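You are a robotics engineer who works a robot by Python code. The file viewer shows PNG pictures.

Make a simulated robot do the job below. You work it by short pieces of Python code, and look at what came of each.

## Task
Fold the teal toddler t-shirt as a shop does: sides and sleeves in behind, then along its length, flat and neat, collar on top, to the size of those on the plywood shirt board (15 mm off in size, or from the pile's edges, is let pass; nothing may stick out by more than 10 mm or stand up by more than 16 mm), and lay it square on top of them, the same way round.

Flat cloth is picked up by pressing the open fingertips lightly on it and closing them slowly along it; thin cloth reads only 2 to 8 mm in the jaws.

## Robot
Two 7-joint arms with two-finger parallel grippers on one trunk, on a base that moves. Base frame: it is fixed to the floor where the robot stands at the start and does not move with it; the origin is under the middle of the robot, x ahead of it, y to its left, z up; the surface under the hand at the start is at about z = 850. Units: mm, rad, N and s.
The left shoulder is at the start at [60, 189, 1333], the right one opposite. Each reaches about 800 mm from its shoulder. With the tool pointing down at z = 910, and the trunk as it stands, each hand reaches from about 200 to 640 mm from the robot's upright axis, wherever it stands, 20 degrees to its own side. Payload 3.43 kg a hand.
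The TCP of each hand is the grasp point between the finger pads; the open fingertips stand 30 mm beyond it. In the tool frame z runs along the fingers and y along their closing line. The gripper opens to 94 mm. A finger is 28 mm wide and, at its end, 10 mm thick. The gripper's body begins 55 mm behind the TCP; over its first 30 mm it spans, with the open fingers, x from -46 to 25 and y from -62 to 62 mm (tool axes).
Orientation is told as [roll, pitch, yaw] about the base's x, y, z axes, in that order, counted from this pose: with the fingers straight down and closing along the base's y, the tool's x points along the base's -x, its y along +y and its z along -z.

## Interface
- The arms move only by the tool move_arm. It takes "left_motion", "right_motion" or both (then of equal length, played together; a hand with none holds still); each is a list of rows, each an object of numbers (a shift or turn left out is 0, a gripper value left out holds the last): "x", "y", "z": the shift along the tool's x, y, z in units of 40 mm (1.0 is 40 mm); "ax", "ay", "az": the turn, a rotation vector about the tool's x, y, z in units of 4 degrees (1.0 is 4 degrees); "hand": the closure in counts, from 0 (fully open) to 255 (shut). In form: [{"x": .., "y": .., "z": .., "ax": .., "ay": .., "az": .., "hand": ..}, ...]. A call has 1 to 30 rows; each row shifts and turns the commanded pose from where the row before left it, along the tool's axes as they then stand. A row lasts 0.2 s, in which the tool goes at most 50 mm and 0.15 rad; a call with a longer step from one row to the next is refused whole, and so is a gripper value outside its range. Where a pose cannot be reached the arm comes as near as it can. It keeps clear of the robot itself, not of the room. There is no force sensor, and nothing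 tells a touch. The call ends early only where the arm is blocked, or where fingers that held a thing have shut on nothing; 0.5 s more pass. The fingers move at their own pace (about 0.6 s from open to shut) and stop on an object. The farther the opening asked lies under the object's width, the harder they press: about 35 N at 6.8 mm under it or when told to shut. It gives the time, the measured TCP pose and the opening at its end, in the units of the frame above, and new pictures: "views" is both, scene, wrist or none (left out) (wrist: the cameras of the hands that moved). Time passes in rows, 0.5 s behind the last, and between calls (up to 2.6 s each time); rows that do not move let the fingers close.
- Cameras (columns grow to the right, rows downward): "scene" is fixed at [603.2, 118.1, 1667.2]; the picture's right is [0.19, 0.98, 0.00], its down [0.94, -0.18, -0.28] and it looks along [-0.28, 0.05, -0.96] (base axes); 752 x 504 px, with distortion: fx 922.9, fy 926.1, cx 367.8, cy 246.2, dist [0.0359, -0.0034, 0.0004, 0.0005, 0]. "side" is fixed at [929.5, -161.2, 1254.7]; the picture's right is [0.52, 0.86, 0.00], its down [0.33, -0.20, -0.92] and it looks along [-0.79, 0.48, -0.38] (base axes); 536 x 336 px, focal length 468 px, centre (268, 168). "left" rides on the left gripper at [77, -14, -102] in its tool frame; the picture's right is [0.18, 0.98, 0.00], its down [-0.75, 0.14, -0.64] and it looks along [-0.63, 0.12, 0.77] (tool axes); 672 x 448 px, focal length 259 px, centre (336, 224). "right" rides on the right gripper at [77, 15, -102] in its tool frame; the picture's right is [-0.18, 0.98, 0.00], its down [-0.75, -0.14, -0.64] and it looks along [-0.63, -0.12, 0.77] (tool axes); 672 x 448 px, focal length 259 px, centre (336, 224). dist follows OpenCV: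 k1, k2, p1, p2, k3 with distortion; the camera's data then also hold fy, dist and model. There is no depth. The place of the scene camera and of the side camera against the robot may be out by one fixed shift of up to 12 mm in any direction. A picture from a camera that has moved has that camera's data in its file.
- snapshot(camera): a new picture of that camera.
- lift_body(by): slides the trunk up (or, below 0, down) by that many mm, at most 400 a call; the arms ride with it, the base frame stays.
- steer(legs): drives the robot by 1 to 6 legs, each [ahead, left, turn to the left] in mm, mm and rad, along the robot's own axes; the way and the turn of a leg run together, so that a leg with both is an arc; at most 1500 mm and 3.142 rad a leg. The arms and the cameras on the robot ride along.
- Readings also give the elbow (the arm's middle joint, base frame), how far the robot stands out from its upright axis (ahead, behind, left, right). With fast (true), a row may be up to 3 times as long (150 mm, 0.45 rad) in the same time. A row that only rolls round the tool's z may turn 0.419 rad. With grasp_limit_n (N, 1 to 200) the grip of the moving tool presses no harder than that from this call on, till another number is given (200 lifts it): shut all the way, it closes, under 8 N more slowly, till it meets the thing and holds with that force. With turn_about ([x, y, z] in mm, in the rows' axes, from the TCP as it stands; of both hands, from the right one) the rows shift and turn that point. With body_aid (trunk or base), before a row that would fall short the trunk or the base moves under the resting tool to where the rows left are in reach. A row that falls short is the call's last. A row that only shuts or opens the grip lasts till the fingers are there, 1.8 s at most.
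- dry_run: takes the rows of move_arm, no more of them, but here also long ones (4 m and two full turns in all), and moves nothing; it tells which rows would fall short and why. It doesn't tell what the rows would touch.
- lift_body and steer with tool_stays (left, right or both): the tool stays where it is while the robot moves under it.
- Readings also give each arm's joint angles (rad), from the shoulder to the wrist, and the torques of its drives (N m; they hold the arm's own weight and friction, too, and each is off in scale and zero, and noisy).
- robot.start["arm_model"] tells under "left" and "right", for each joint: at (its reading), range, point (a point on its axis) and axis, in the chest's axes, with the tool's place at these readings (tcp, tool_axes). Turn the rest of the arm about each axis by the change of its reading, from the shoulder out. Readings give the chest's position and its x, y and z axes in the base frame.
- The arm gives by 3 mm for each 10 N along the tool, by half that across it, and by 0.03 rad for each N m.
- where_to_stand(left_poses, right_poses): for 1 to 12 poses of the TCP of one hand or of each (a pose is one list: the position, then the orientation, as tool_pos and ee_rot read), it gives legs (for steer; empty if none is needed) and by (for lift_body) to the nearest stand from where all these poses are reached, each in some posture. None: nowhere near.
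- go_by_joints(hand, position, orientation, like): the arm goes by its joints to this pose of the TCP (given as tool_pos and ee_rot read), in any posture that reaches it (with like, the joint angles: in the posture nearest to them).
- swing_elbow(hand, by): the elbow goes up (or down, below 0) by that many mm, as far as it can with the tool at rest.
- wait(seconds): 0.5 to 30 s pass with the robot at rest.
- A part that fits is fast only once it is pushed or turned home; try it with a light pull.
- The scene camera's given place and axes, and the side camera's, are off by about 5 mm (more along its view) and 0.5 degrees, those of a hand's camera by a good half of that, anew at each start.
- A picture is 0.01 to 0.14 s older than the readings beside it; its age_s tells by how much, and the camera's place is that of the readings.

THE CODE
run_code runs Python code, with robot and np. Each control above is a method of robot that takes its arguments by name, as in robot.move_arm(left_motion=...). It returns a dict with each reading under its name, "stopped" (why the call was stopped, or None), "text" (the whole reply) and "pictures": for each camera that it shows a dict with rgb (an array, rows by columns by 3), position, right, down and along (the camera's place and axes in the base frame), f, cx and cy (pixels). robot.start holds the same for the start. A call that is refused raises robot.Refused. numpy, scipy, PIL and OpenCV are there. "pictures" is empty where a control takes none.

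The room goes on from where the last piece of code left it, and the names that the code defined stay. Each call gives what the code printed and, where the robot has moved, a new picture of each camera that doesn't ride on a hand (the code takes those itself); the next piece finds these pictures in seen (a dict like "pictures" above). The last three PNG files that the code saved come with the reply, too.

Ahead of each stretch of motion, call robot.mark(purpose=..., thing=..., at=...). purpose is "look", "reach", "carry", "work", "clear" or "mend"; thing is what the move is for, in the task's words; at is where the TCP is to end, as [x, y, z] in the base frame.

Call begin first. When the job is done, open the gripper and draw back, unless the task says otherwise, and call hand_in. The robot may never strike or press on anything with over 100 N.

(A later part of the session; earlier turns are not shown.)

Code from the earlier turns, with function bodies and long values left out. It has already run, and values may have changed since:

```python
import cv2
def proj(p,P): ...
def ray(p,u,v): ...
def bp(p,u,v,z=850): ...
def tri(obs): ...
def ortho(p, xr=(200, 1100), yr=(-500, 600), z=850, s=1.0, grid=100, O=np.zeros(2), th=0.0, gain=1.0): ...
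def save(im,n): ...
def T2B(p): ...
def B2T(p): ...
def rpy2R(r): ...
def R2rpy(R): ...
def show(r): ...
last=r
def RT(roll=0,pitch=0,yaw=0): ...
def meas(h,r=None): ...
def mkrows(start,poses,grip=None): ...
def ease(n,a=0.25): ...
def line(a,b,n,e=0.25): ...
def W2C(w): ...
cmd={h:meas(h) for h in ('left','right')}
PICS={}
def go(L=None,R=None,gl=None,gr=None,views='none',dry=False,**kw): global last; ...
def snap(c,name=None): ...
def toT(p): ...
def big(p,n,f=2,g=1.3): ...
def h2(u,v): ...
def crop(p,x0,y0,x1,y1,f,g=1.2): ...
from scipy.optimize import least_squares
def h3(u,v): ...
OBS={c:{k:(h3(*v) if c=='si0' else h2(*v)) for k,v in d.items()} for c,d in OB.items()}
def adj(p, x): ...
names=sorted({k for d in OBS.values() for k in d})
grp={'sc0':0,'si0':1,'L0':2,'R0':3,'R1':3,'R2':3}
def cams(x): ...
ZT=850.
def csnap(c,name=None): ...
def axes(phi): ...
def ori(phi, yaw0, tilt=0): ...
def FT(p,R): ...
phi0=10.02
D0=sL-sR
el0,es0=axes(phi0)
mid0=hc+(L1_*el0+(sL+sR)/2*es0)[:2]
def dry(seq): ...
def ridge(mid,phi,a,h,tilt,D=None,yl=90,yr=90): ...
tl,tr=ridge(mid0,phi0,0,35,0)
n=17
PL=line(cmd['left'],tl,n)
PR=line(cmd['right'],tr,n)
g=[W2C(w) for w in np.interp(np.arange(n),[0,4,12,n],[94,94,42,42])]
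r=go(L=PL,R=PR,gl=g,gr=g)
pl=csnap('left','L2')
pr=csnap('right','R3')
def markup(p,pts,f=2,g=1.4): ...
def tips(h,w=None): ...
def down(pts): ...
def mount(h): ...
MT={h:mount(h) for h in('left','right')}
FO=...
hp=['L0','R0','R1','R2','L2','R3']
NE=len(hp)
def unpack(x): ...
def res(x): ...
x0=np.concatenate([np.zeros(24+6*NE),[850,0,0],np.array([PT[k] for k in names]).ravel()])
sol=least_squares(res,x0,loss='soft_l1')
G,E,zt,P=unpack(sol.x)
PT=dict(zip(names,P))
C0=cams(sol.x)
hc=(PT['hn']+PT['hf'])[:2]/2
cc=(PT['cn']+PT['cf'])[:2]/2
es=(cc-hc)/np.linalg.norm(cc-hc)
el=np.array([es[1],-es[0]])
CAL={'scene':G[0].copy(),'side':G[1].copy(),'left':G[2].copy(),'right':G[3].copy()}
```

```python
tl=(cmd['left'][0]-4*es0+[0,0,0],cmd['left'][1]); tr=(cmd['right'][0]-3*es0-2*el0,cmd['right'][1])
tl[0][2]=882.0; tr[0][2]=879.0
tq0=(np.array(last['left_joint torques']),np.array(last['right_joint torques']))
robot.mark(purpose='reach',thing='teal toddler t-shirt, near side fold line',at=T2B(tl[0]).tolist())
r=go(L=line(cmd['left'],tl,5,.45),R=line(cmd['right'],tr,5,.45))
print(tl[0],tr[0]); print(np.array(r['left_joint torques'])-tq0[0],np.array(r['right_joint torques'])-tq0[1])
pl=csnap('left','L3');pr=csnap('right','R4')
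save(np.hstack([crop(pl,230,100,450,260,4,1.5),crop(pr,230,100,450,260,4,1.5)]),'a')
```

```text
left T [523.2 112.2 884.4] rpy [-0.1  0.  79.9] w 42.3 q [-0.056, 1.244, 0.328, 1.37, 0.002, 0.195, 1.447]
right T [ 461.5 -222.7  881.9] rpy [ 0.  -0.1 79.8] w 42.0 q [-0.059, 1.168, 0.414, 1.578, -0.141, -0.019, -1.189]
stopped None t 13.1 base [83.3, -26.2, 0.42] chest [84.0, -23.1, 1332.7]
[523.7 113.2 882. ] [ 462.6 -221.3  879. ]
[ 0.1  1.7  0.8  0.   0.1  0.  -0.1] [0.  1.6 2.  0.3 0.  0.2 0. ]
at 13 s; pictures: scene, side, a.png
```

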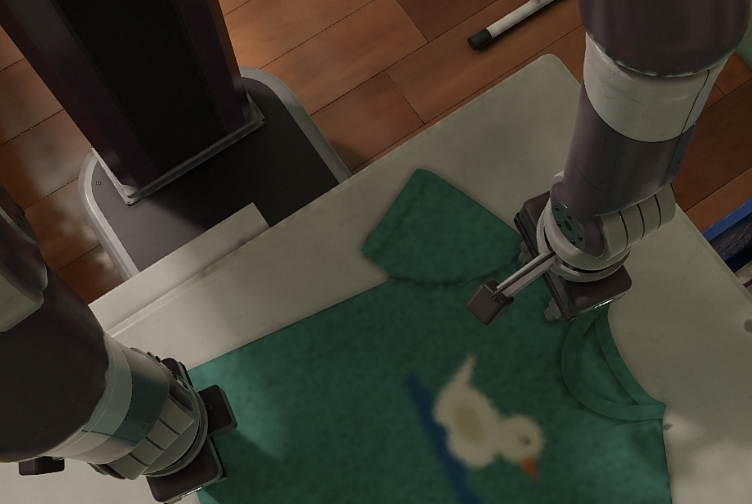

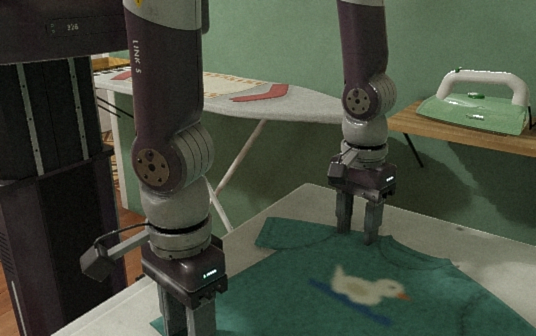

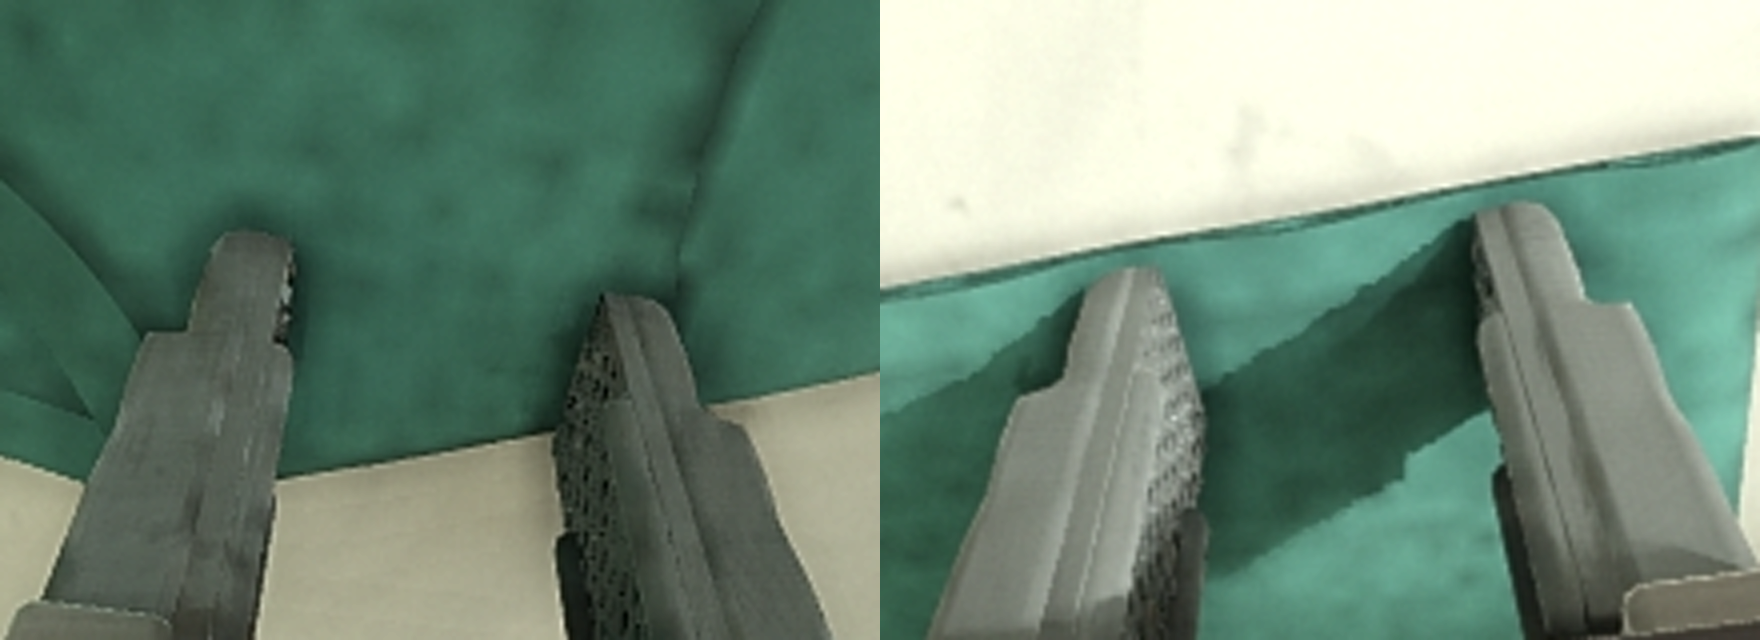

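```python
ws=[38,34,30,26,22,18,14,0,0]
g=[W2C(w) for w in ws]
robot.mark(purpose='reach',thing='teal toddler t-shirt, pinch the fold line',at=T2B(cmd['left'][0]).tolist())
r=go(L=[cmd['left']]*len(ws),R=[cmd['right']]*len(ws),gl=g,gr=g)
print(np.array(r['left_joint torques'])-tq0[0],np.array(r['right_joint torques'])-tq0[1])
pl=csnap('left','L4');pr=csnap('right','R5')
save(np.hstack([crop(pl,230,100,450,260,4,1.5),crop(pr,230,100,450,260,4,1.5)]),'a')
save(np.hstack([crop(pl,0,0,672,300,1.4,1.5),crop(pr,0,0,672,300,1.4,1.3)]),'b')
```

```text
left T [523.7 112.1 884.5] rpy [-0.4 -0.1 79.9] w 4.6 q [-0.058, 1.243, 0.332, 1.374, -0.009, 0.188, 1.457]
right T [ 461.9 -222.   882. ] rpy [ 0.1 -0.1 79.9] w 4.3 q [-0.063, 1.166, 0.417, 1.573, -0.141, -0.014, -1.19]
stopped None t 21.4 base [83.3, -26.2, 0.42] chest [84.2, -23.1, 1332.5]
[ 0.2  2.1  1.4  0.7 -0.   0.1 -0. ] [ 0.1  1.5  1.5  0.  -0.  -0.   0.1]
at 21 s; pictures: scene, side, a.png, b.png
```

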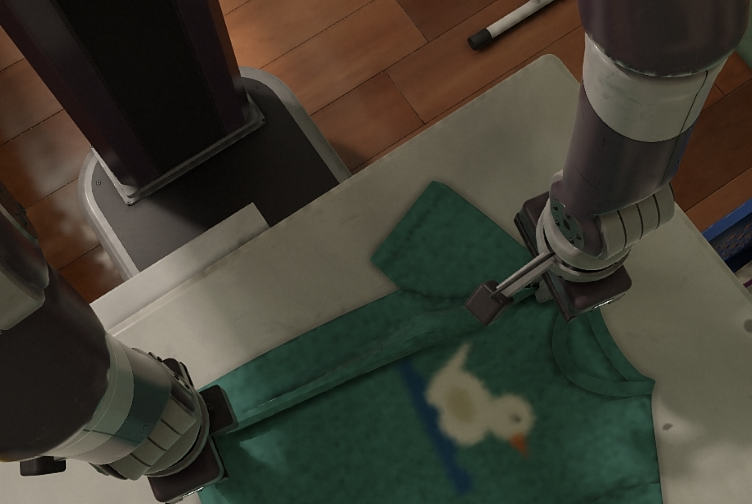

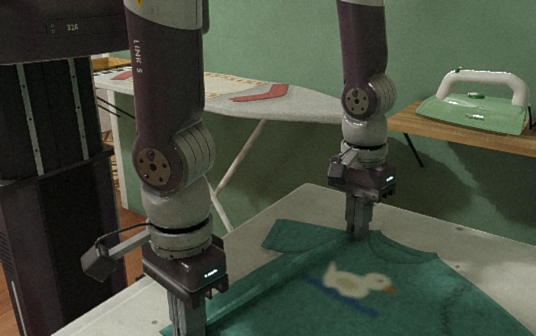

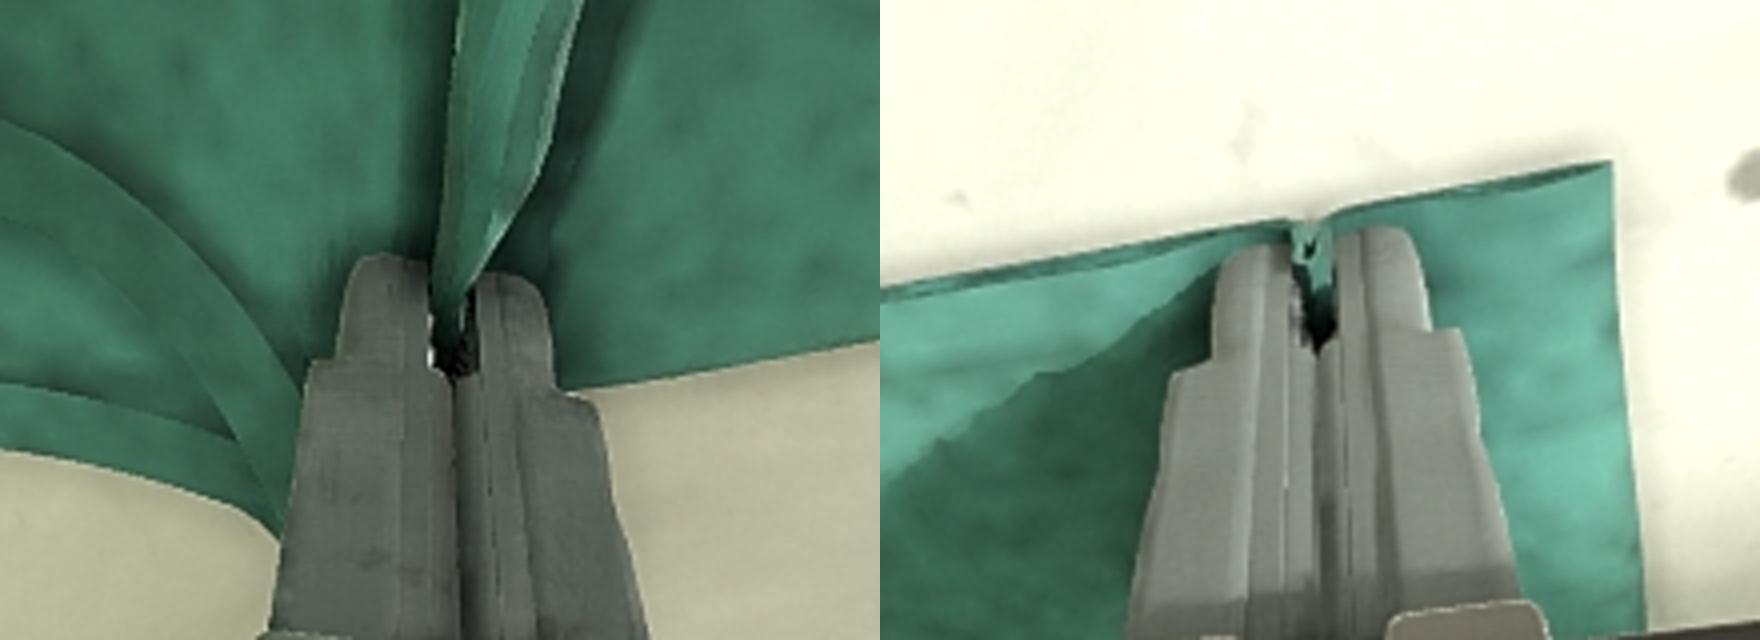

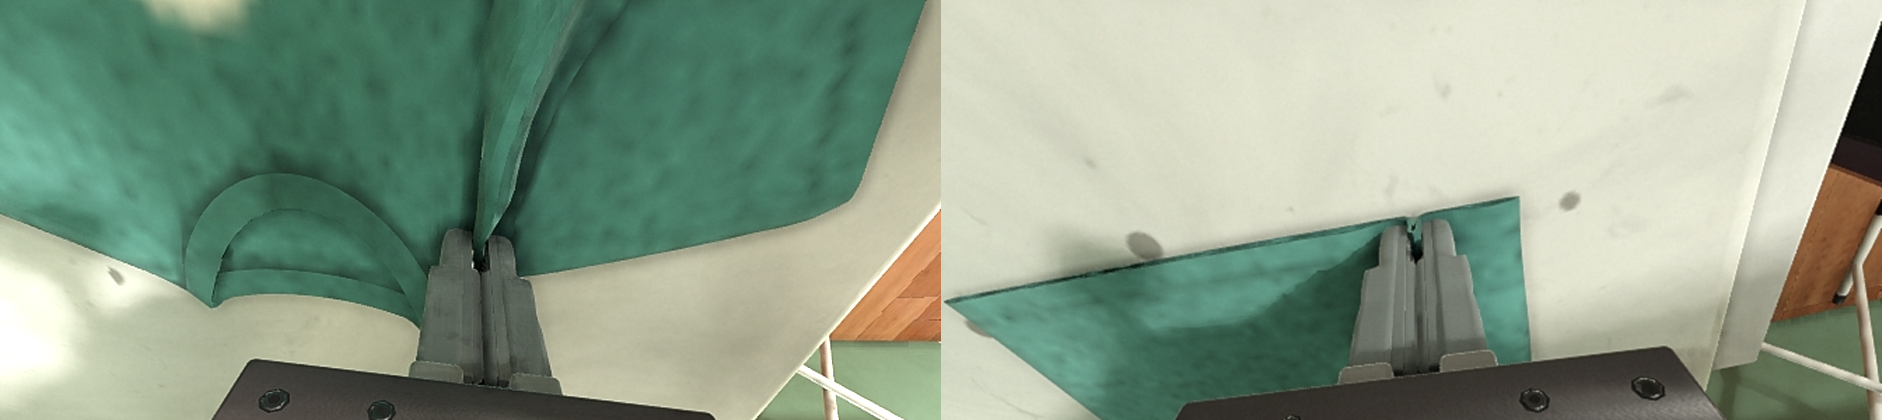

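```python
ZO={'left':2.3,'right':-0.2}
def ridge(mid,phi,a,h,tilt,D=None,yl=90,yr=90):
    D=D or D0
    el_,es_=axes(phi); c=np.array([mid[0],mid[1],ZT+h])+a*el_
    return FT(c+es_*D/2+[0,0,ZO['left']],ori(phi,yl,tilt)),FT(c-es_*D/2+[0,0,ZO['right']],ori(phi,yr,tilt))
pL,pR=meas('left')[0],meas('right')[0]
midA=(pL+pR)[:2]/2; d=(pL-pR)[:2]; phiA=np.degrees(np.arctan2(d[0],d[1])); DA=np.linalg.norm(d); print(midA,phiA,DA)
D0=341.
MID=np.array([472.,-5]); PHI=22.
def rpath(keys,n,e=.25):
    # keys: rows of (mid_u,mid_v,phi,a,h,tilt,D), spaced by arc length
    K=np.array(keys,float); ds=np.linalg.norm(np.diff(K[:,[0,1,3,4]],axis=0),axis=1)+1e-6; S=np.r_[0,np.cumsum(ds)]; S/=S[-1]
    out=[[np.interp(s,S,K[:,j]) for j in range(7)] for s in ease(n,e)]
    seq=[ridge(k[:2],*k[2:]) for k in out]
    return [x[0] for x in seq],[x[1] for x in seq]
k0=[*midA,phiA,0,0,0,DA]; k1=[*midA,phiA,3,20,0,D0]; k2=[*(0.5*midA+0.5*MID),16,15,190,0,D0]
PL,PR=rpath([k0,k1,k2],12)
robot.mark(purpose='work',thing='teal toddler t-shirt, fold sides and sleeves in behind',at=T2B(PL[-1][0]).tolist())
r=go(L=PL,R=PR)
pl=csnap('left','L5');pr=csnap('right','R6');ps=csnap('side','si1');pc=csnap('scene','sc1')
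save(np.vstack([crop(pl,0,0,672,300,2,1.5),crop(pr,0,0,672,300,2,1.3)]),'b')
big(ps,'a',3)
```

```text
[492.8 -54.9] 10.481686253301895 339.8027810362947
left T [ 543.1  128.9 1073. ] rpy [ 0.1  0.  74.2] w 4.3 q [-0.014, 0.747, 0.265, 1.655, 0.0, 0.475, 1.309]
right T [ 448.6 -199.  1070.7] rpy [ 0.1 -0.3 74.3] w 4.3 q [-0.134, 0.635, 0.237, 2.08, 0.028, 0.185, -1.189]
stopped None t 24.1 base [83.3, -26.2, 0.42] chest [84.9, -22.7, 1332.2]
at 25 s; pictures: scene, side, b.png, a.png
```

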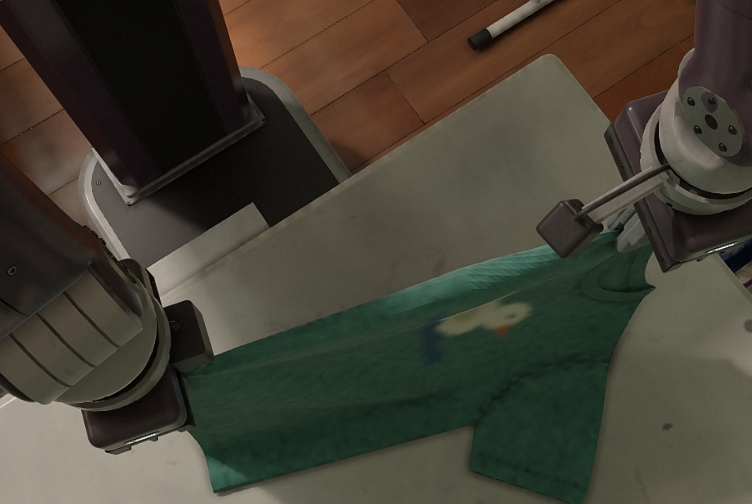

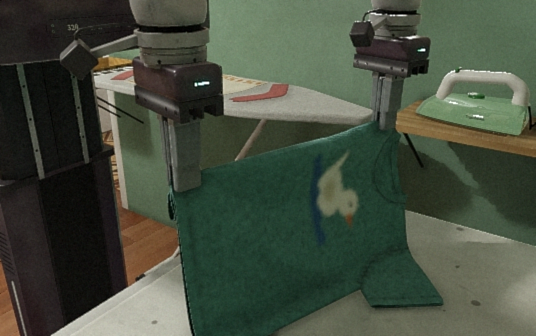

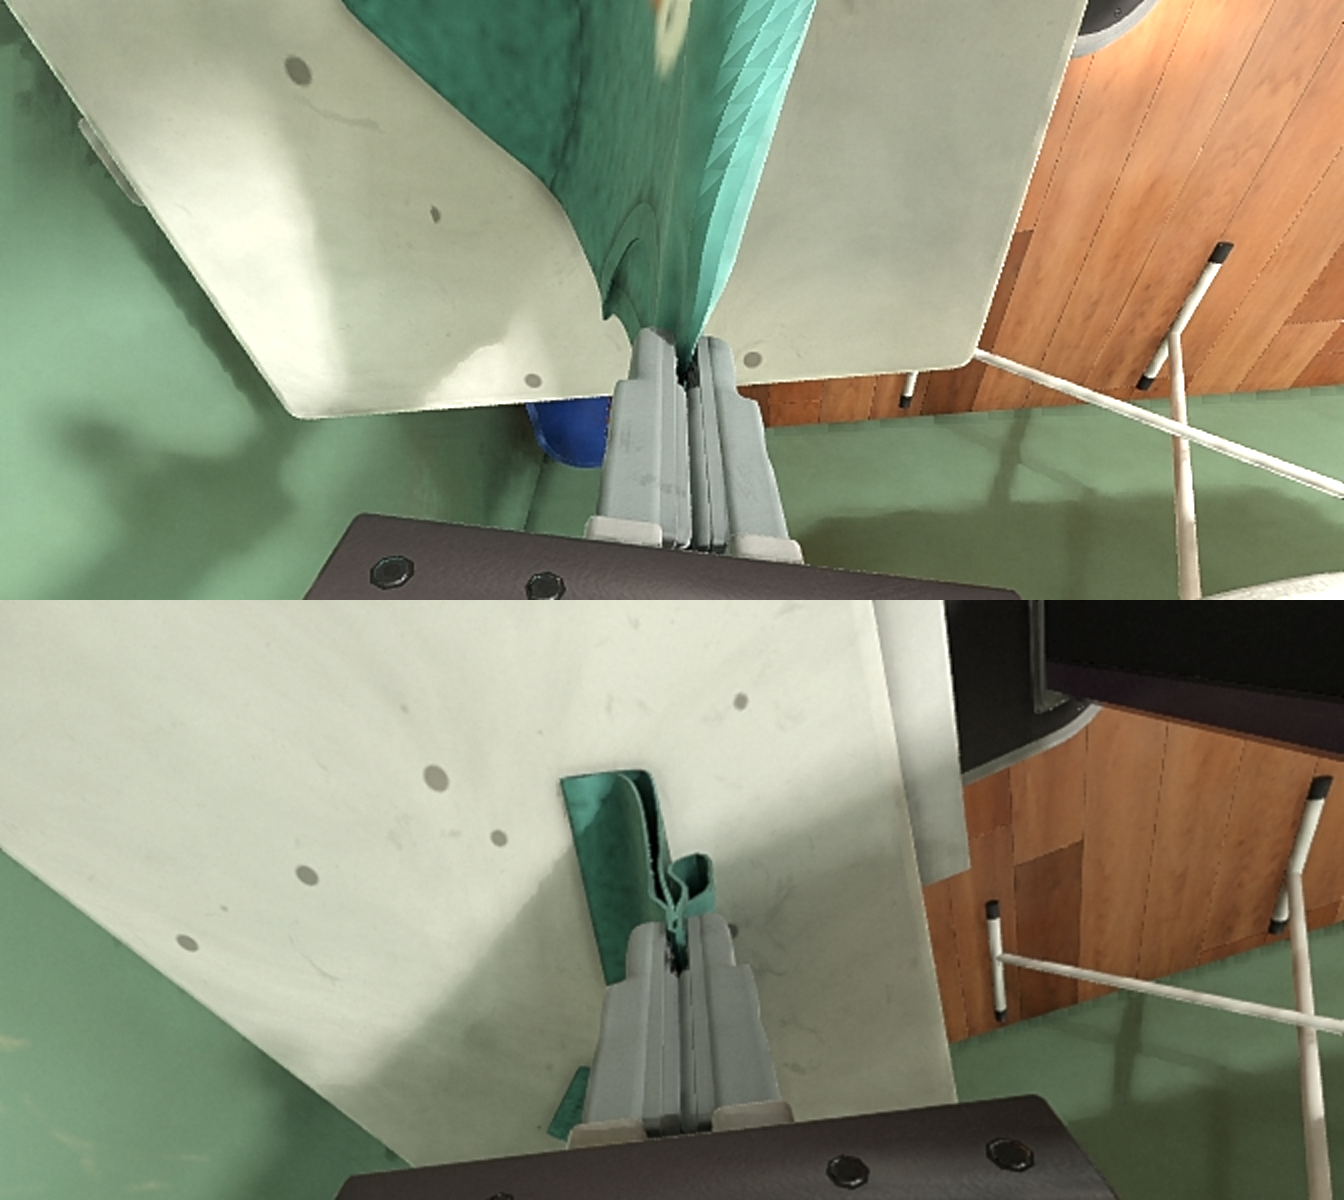

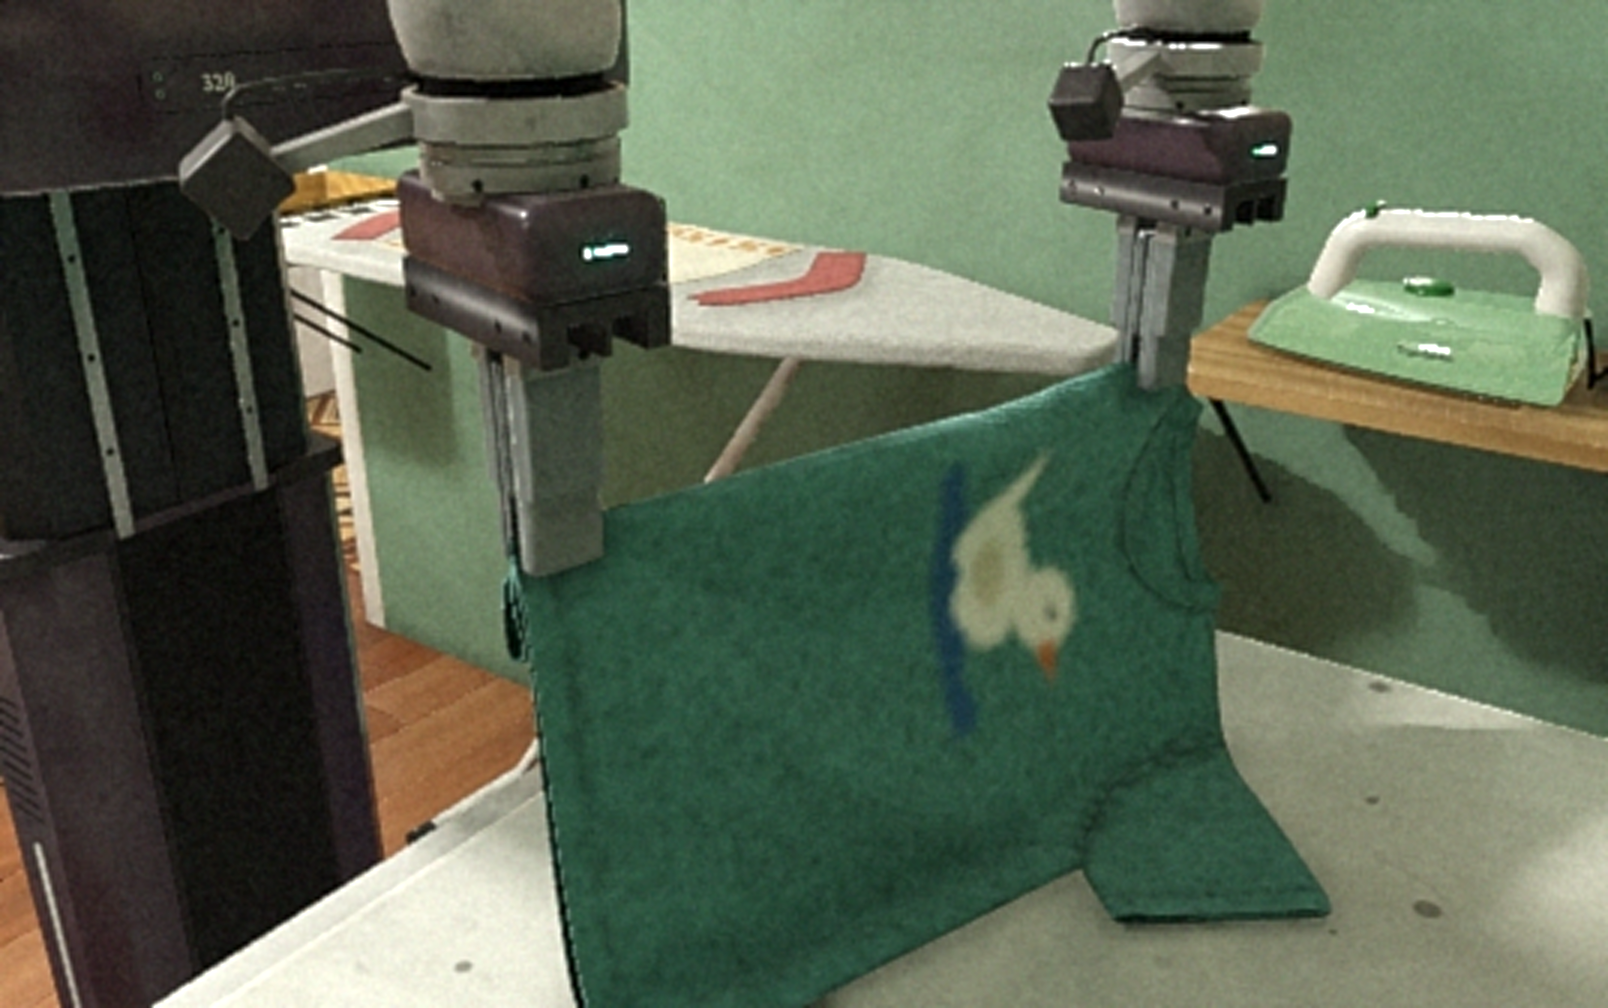

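```python
def plane_view(p,O,ex,ey,xr,yr,s=3,grid=20,gain=1.3):
    xs=np.arange(xr[0],xr[1],1/s); ys=np.arange(yr[1],yr[0],-1/s)
    X,Y=np.meshgrid(xs,ys)
    P=np.asarray(O,float)+X[...,None]*np.asarray(ex,float)+Y[...,None]*np.asarray(ey,float)
    uv=proj(p,P).astype(np.float32)
    im=np.clip(cv2.remap(p['rgb'],uv[...,0],uv[...,1],cv2.INTER_CUBIC)*float(gain),0,255).astype(np.uint8).copy()
    ov=im.copy()
    if grid:
      for x in range(int(np.ceil(xr[0]/grid))*grid,int(xr[1]),grid):
        c=int(round((x-xr[0])*s)); cv2.line(ov,(c,0),(c,im.shape[0]),(255,255,0),1)
        for q in(im,ov): cv2.putText(q,str(x),(c+2,12),0,0.4,(255,40,40),1)
      for y in range(int(np.ceil(yr[0]/grid))*grid,int(yr[1]),grid):
        c=int(round((yr[1]-y)*s)); cv2.line(ov,(0,c),(im.shape[1],c),(255,255,0),1)
        for q in(im,ov): cv2.putText(q,str(y),(2,c-2),0,0.4,(255,40,40),1)
    return cv2.addWeighted(ov,0.3,im,0.7,0)
a_,s_=axes(16); t=meas('right')[0]; O=np.array([t[0],t[1],850])-17*s_
save(np.hstack([plane_view(pr,O,a_,[0,0,1],(-60,120),(-20,230),4),plane_view(ps,O,a_,[0,0,1],(-60,120),(-20,230),4)]),'a')
save(plane_view(ps,O,s_,[0,0,1],(-40,440),(-20,240),3,gain=1.6),'b')
print(tri([(ps,*h3(1328,912)),(pc,585,503)]),tri([(ps,*h3(1117,918)),(pc,470,469)]),tri([(ps,*h3(1217,590)),(pc,655,288),(pl,*h2(607,318))]))
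for q in [bp(pc,585,503,853),bp(pc,470,469,853),bp(pc,216,494,853)]: print((q-O)@a_,(q-O)@s_)
```

```text
(array([688.6,  23.5, 850. ]), [array([1.7, 0.1]), array([-2.2, -1.7])]) (array([613.8, -40.4, 854.3]), [array([-0.2, -0. ]), array([0.2, 0.1])]) (array([579.7, 163.7, 921.4]), [array([ 1.7, -0.2]), array([-0.5, -1.2]), array([ 1.2, -1.6])])
170.967365340352 297.5155856111246
114.89972529591122 214.89457229138424
66.68231560327237 3.0502624823842104
at 25 s; pictures: a.png, b.png
```

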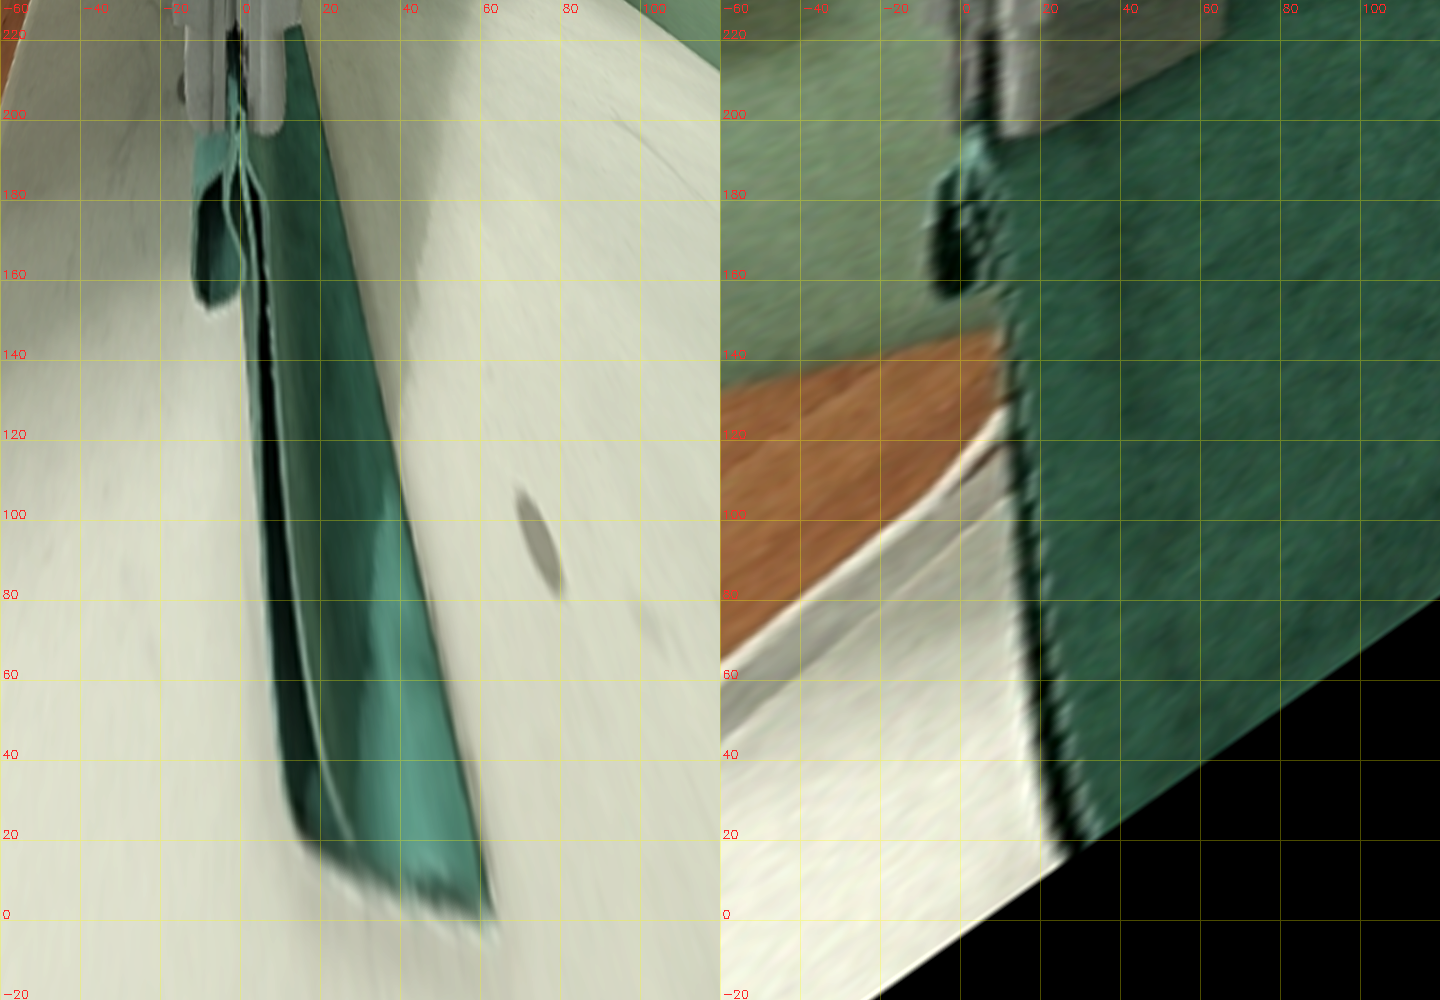

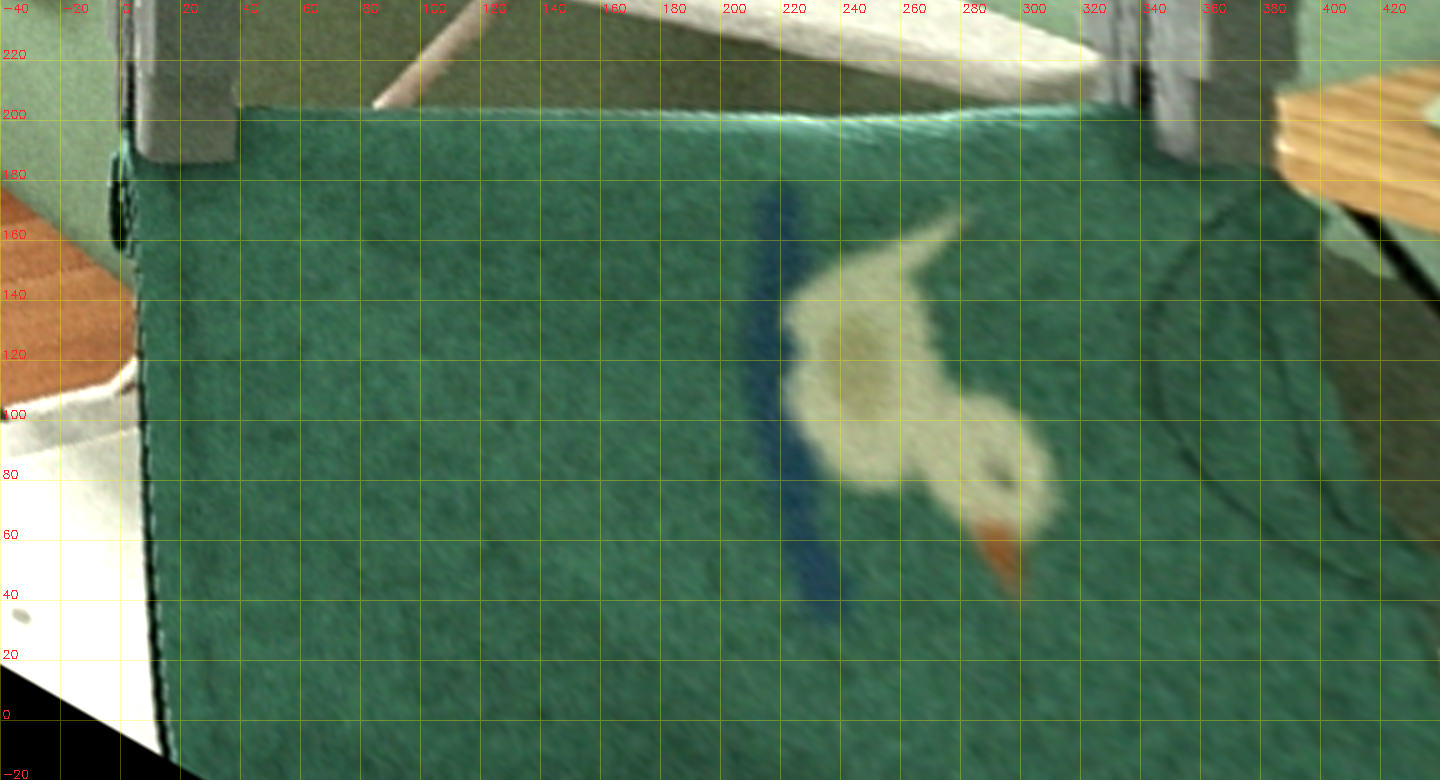

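```python
k3=[*MID,PHI,-40,322,0,D0]
PL,PR=rpath([k2,k3],10,.35)
go(L=PL,R=PR,dry=True)
robot.mark(purpose='work',thing='teal toddler t-shirt, fold sides and sleeves in behind',at=T2B(PL[-1][0]).tolist())
r=go(L=PL,R=PR)
pl=csnap('left');pr=csnap('right');ps=csnap('side','si2');pc=csnap('scene','sc2')
save(np.vstack([crop(pl,0,0,672,300,2,1.5),crop(pr,0,0,672,300,2,1.3)]),'b')
big(ps,'a',3)
```

```text
every row is in reach
left T [ 498.5  167.  1205.4] rpy [ 0.3  0.  68.1] w 4.3 q [0.086, 0.374, 0.195, 1.873, -0.003, 0.703, 1.105]
right T [ 369.6 -148.8 1202.9] rpy [ 0.  -0.2 68.1] w 4.3 q [-0.37, 0.161, 0.124, 2.377, 0.003, 0.478, -0.82]
stopped None t 27.2 base [83.3, -26.2, 0.42] chest [83.9, -23.1, 1332.4]
at 28 s; pictures: scene, side, b.png, a.png
```

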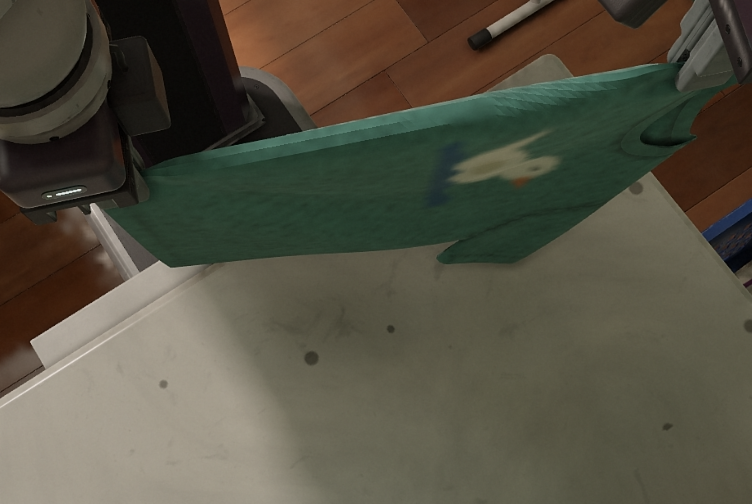

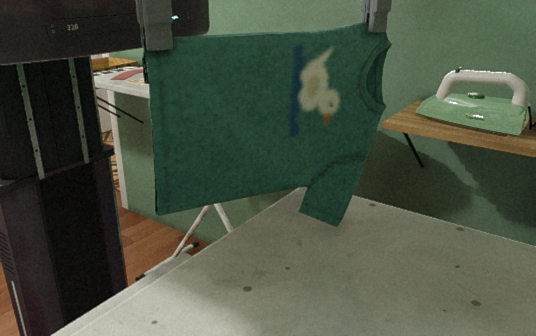

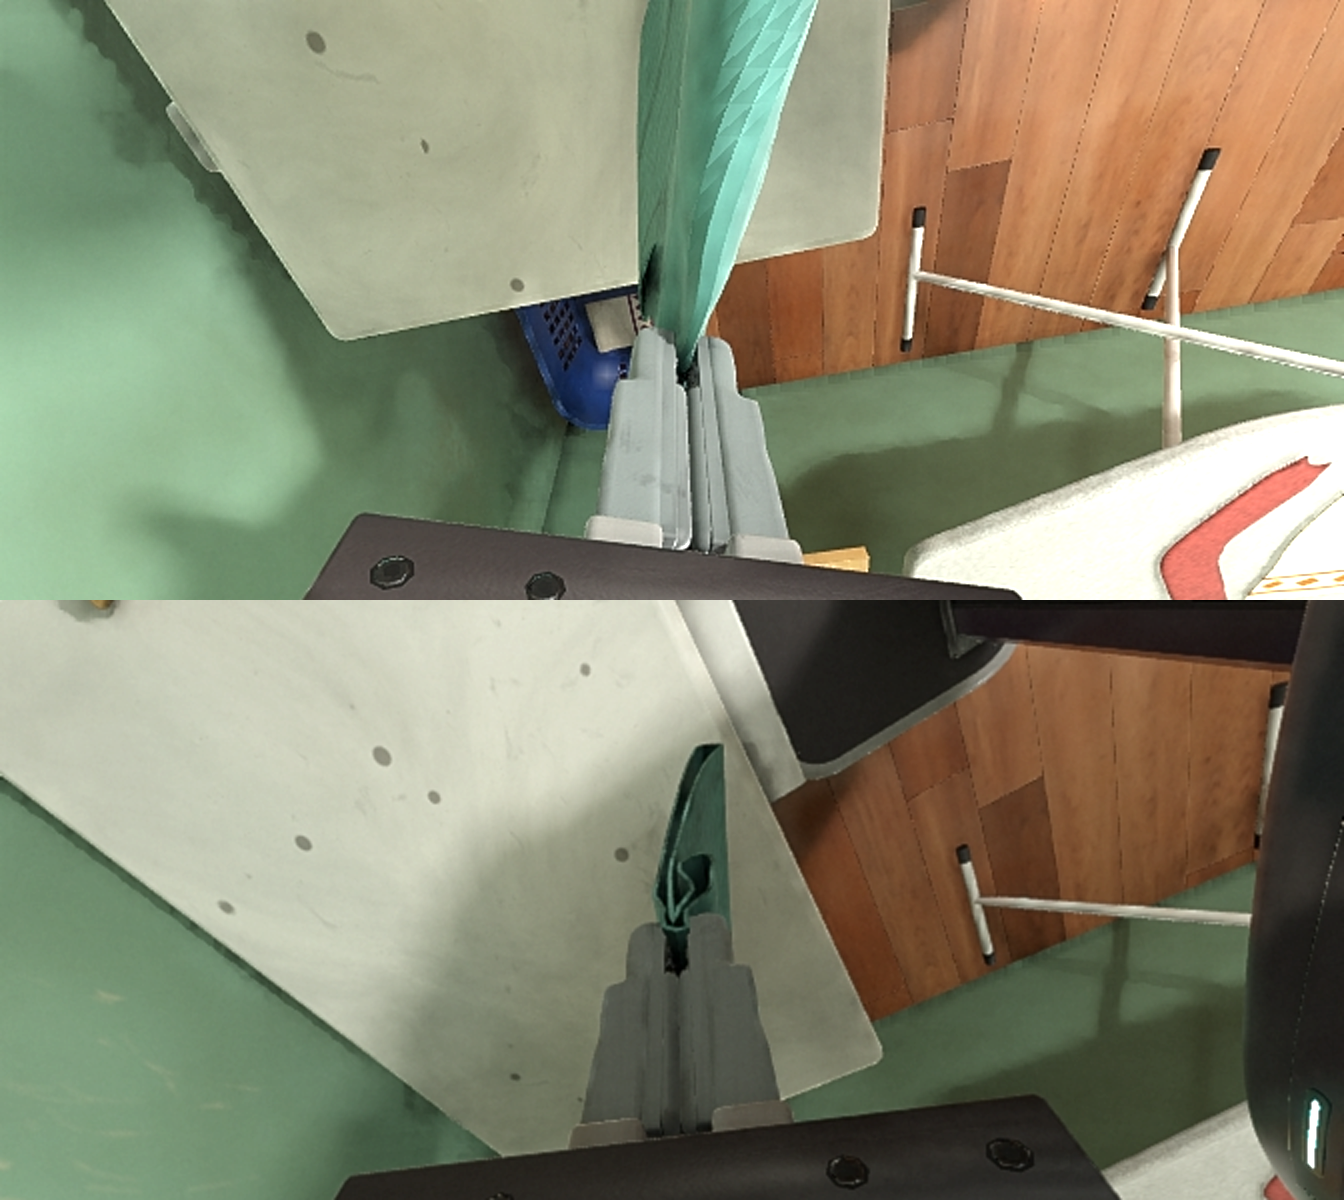

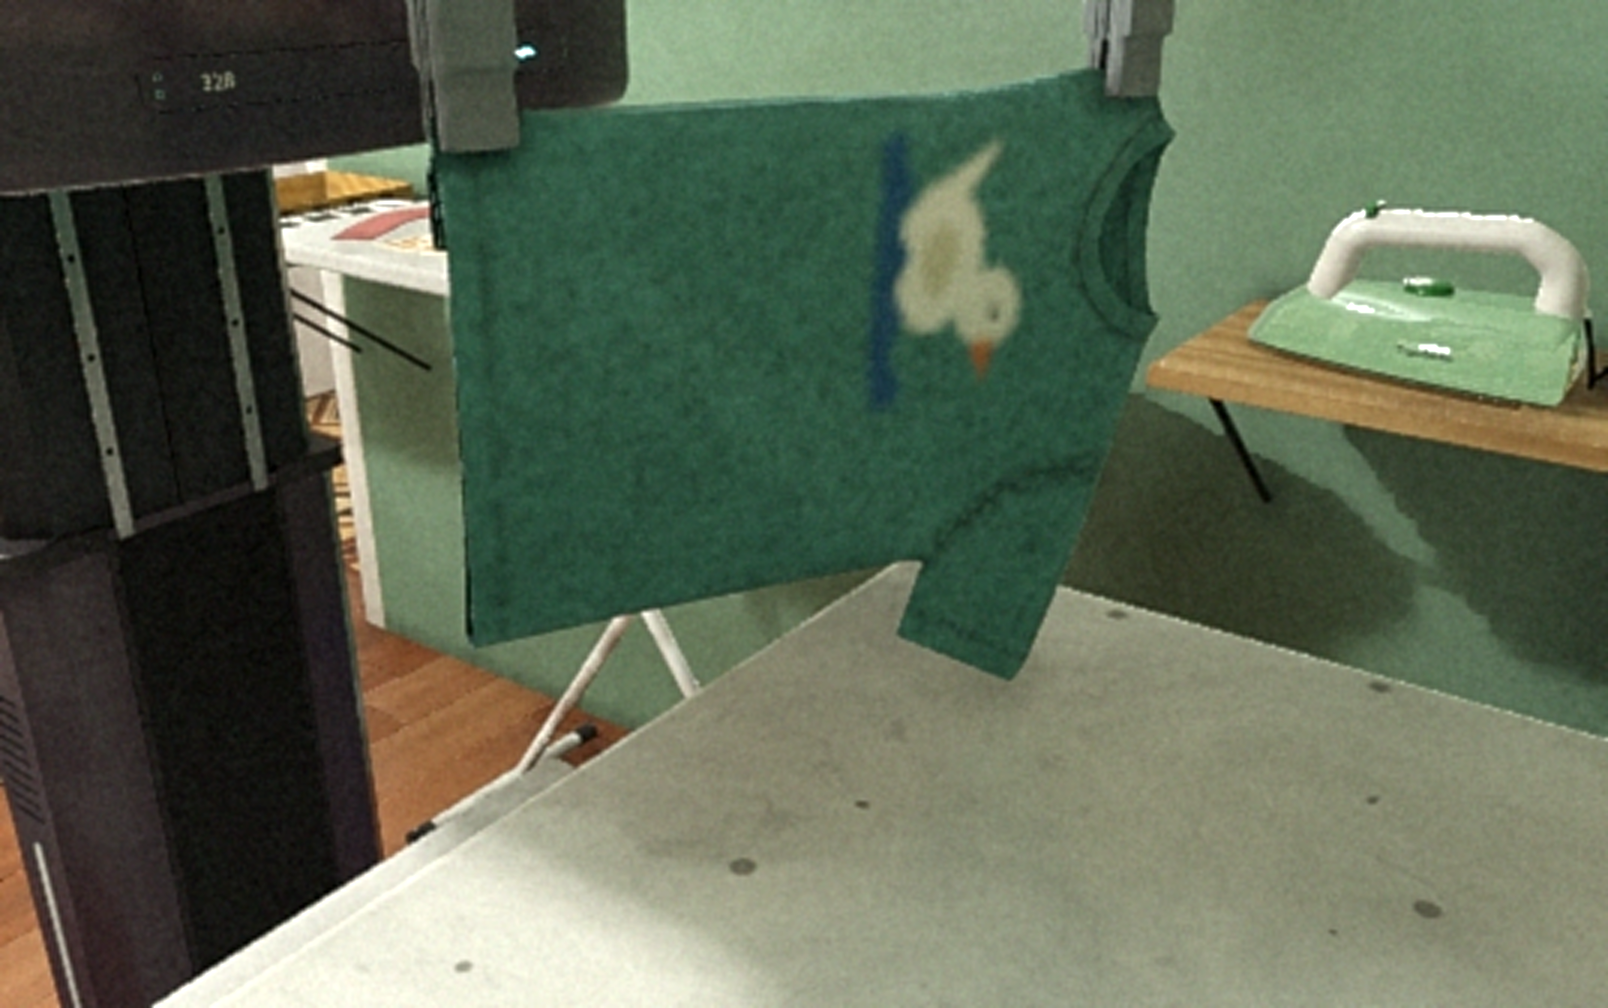

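```python
from scipy.optimize import minimize
import time
def sim(path,L,Lb,mu,ds=5.,th0=None,t=2.0):
    N=int(round(L/ds)); ds=L/N; B=Lb**3; kc=6.
    th=np.full(N,-np.pi/2)+np.linspace(0,-0.05,N) if th0 is None else th0.copy()
    def pos(th,a,h): return a+np.cumsum(np.cos(th))*ds,h+np.cumsum(np.sin(th))*ds
    xp,zp=pos(th,*path[0][:2]); out=[]; Nn=np.zeros(N)
    for a,h,tl in path:
        tb=-np.pi/2+np.radians(tl)
        for it in range(3):
            def f(th):
                x,z=pos(th,a,h); d=np.diff(np.r_[tb,th]); pen=np.maximum(0,t-z); dx=x-xp; sq=np.sqrt(dx*dx+.01)
                E=.5*B*(d*d).sum()/ds+ds*z.sum()+.5*kc*ds*(pen*pen).sum()+mu*(Nn*sq).sum()
                gx=mu*Nn*dx/sq; gz=ds-kc*ds*pen
                Gx=np.cumsum(gx[::-1])[::-1]; Gz=np.cumsum(gz[::-1])[::-1]
                g=ds*(-np.sin(th)*Gx+np.cos(th)*Gz)+B/ds*(d-np.r_[d[1:],0])
                return E,g
            th=minimize(f,th,jac=True,method='L-BFGS-B',options=dict(maxiter=400,maxcor=20)).x
            x,z=pos(th,a,h); Nn=.4*Nn+.6*kc*ds*np.maximum(0,t-z)
        xp,zp=x,z; out.append((a,h,x,z))
    return out
def dens(keys,st=4):
    K=np.array(keys,float); S=np.r_[0,np.cumsum(np.linalg.norm(np.diff(K[:,:2],axis=0),axis=1))]
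    return [[np.interp(s,S,K[:,j]) for j in range(3)] for s in np.linspace(0,S[-1],int(S[-1]/st)+1)]
def draw(outs,n,step=8):
    ims=[]
    for out in outs:
        im=np.full((420,600,3),255,np.uint8)
        for a,h,x,z in out[::-1][::step]:
            cv2.polylines(im,[np.int32(np.c_[(np.r_[a,x]+50)*2,410-np.r_[h,z]*2])],False,(0,90,90),1,cv2.LINE_AA)
        ims.append(im)
    save(np.vstack([np.hstack(ims[i:i+3]) for i in range(0,len(ims),3)]),n)
t0=time.time(); outs=[]
for Lb in (12,18,24):
    pa=dens([(100,225,0),(190,165,0),(165,152,0),(40,35,0)],5)
    o=sim(pa,214,Lb,.35); outs.append(o)
    i=[k for k,q in enumerate(o) if q[0]==max(z[0] for z in o)][0]
    a,h,x,z=o[-1]; j=np.argmax(x)
    print(Lb,'edge at reversal',o[i][2][-1],'edge end',x[-1],'apex',x[j],'material to apex',(j+1)*214/len(x),time.time()-t0)
draw(outs,'a',5)
```

```text
12 edge at reversal 112.85975737684876 edge end 112.49823099809026 apex 169.97869381824538 material to apex 154.27906976744185 0.3281223773956299
18 edge at reversal 112.5035091441024 edge end 111.82040166432856 apex 167.8816576007324 material to apex 154.27906976744185 0.6345193386077881
24 edge at reversal 112.18897098164452 edge end 111.0170349233079 apex 165.92978055130084 material to apex 154.27906976744185 0.929401159286499
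at 28 s; pictures: a.png
```

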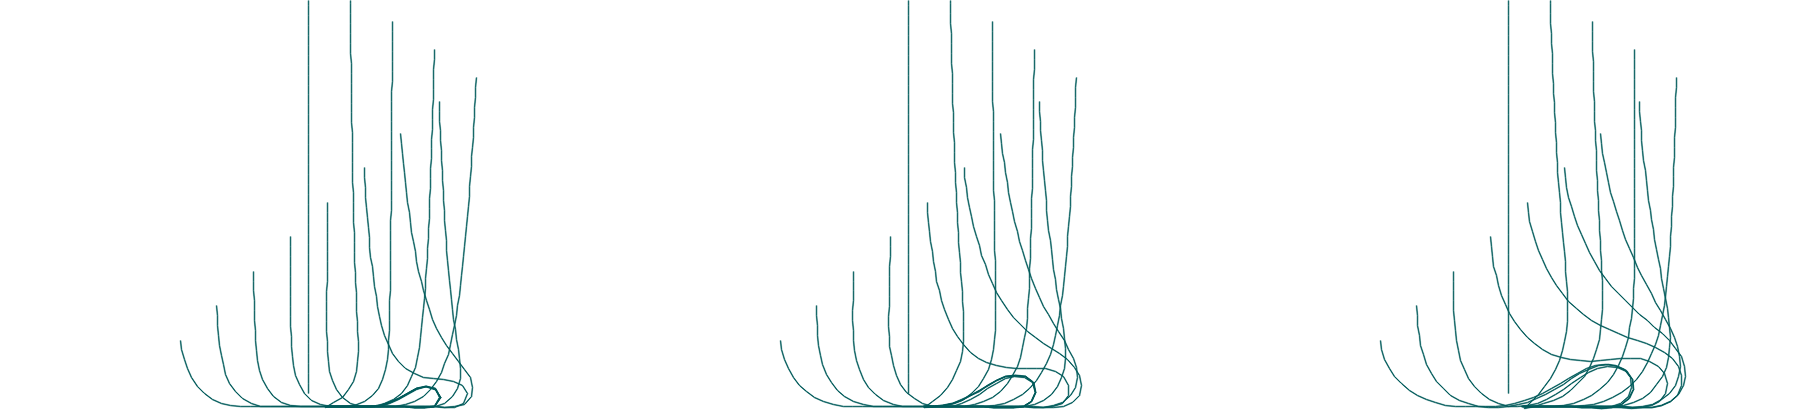

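```python
k4=[*MID,PHI,10,292,0,D0]; k5=[*MID,PHI,188,162,8,D0]
PL,PR=rpath([k3,k4,k5],13,.25)
go(L=PL,R=PR,dry=True)
robot.mark(purpose='work',thing='teal toddler t-shirt, fold sides and sleeves in behind',at=T2B(PL[-1][0]).tolist())
r=go(L=PL,R=PR)
pl=csnap('left');pr=csnap('right');ps=csnap('side','si3');pc=csnap('scene','sc3')
save(np.vstack([crop(pl,0,0,672,300,2,1.5),crop(pr,0,0,672,300,2,1.3)]),'b')
a_,s_=axes(PHI); OS=np.array([*MID,850])-(17+D0/2)*s_   # strip frame: a across, s from hem
def sview(p,z=3,xr=(-40,440),yr=(-60,260),s=2.5,gain=1.5): return plane_view(p,OS+[0,0,z],s_,a_,xr,yr,s,gain=gain)
save(sview(pc),'a')
save(np.hstack([plane_view(pr,OS,a_,[0,0,1],(60,240),(-20,200),4),plane_view(ps,OS,a_,[0,0,1],(60,240),(-20,200),4)]),'c')
```

```text
every row is in reach
left T [ 705.2   82.6 1045. ] rpy [-8.   0.  68.1] w 4.3 q [-0.075, 1.285, 0.026, 0.906, 0.059, 0.791, 1.222]
right T [ 576.8 -233.4 1042.4] rpy [-7.9 -0.1 68. ] w 4.3 q [-0.047, 0.892, 0.169, 1.658, -0.192, 0.298, -0.956]
stopped None t 31.2 base [83.3, -26.2, 0.42] chest [85.8, -22.6, 1332.4]
at 32 s; pictures: scene, side, b.png, a.png, c.png
```

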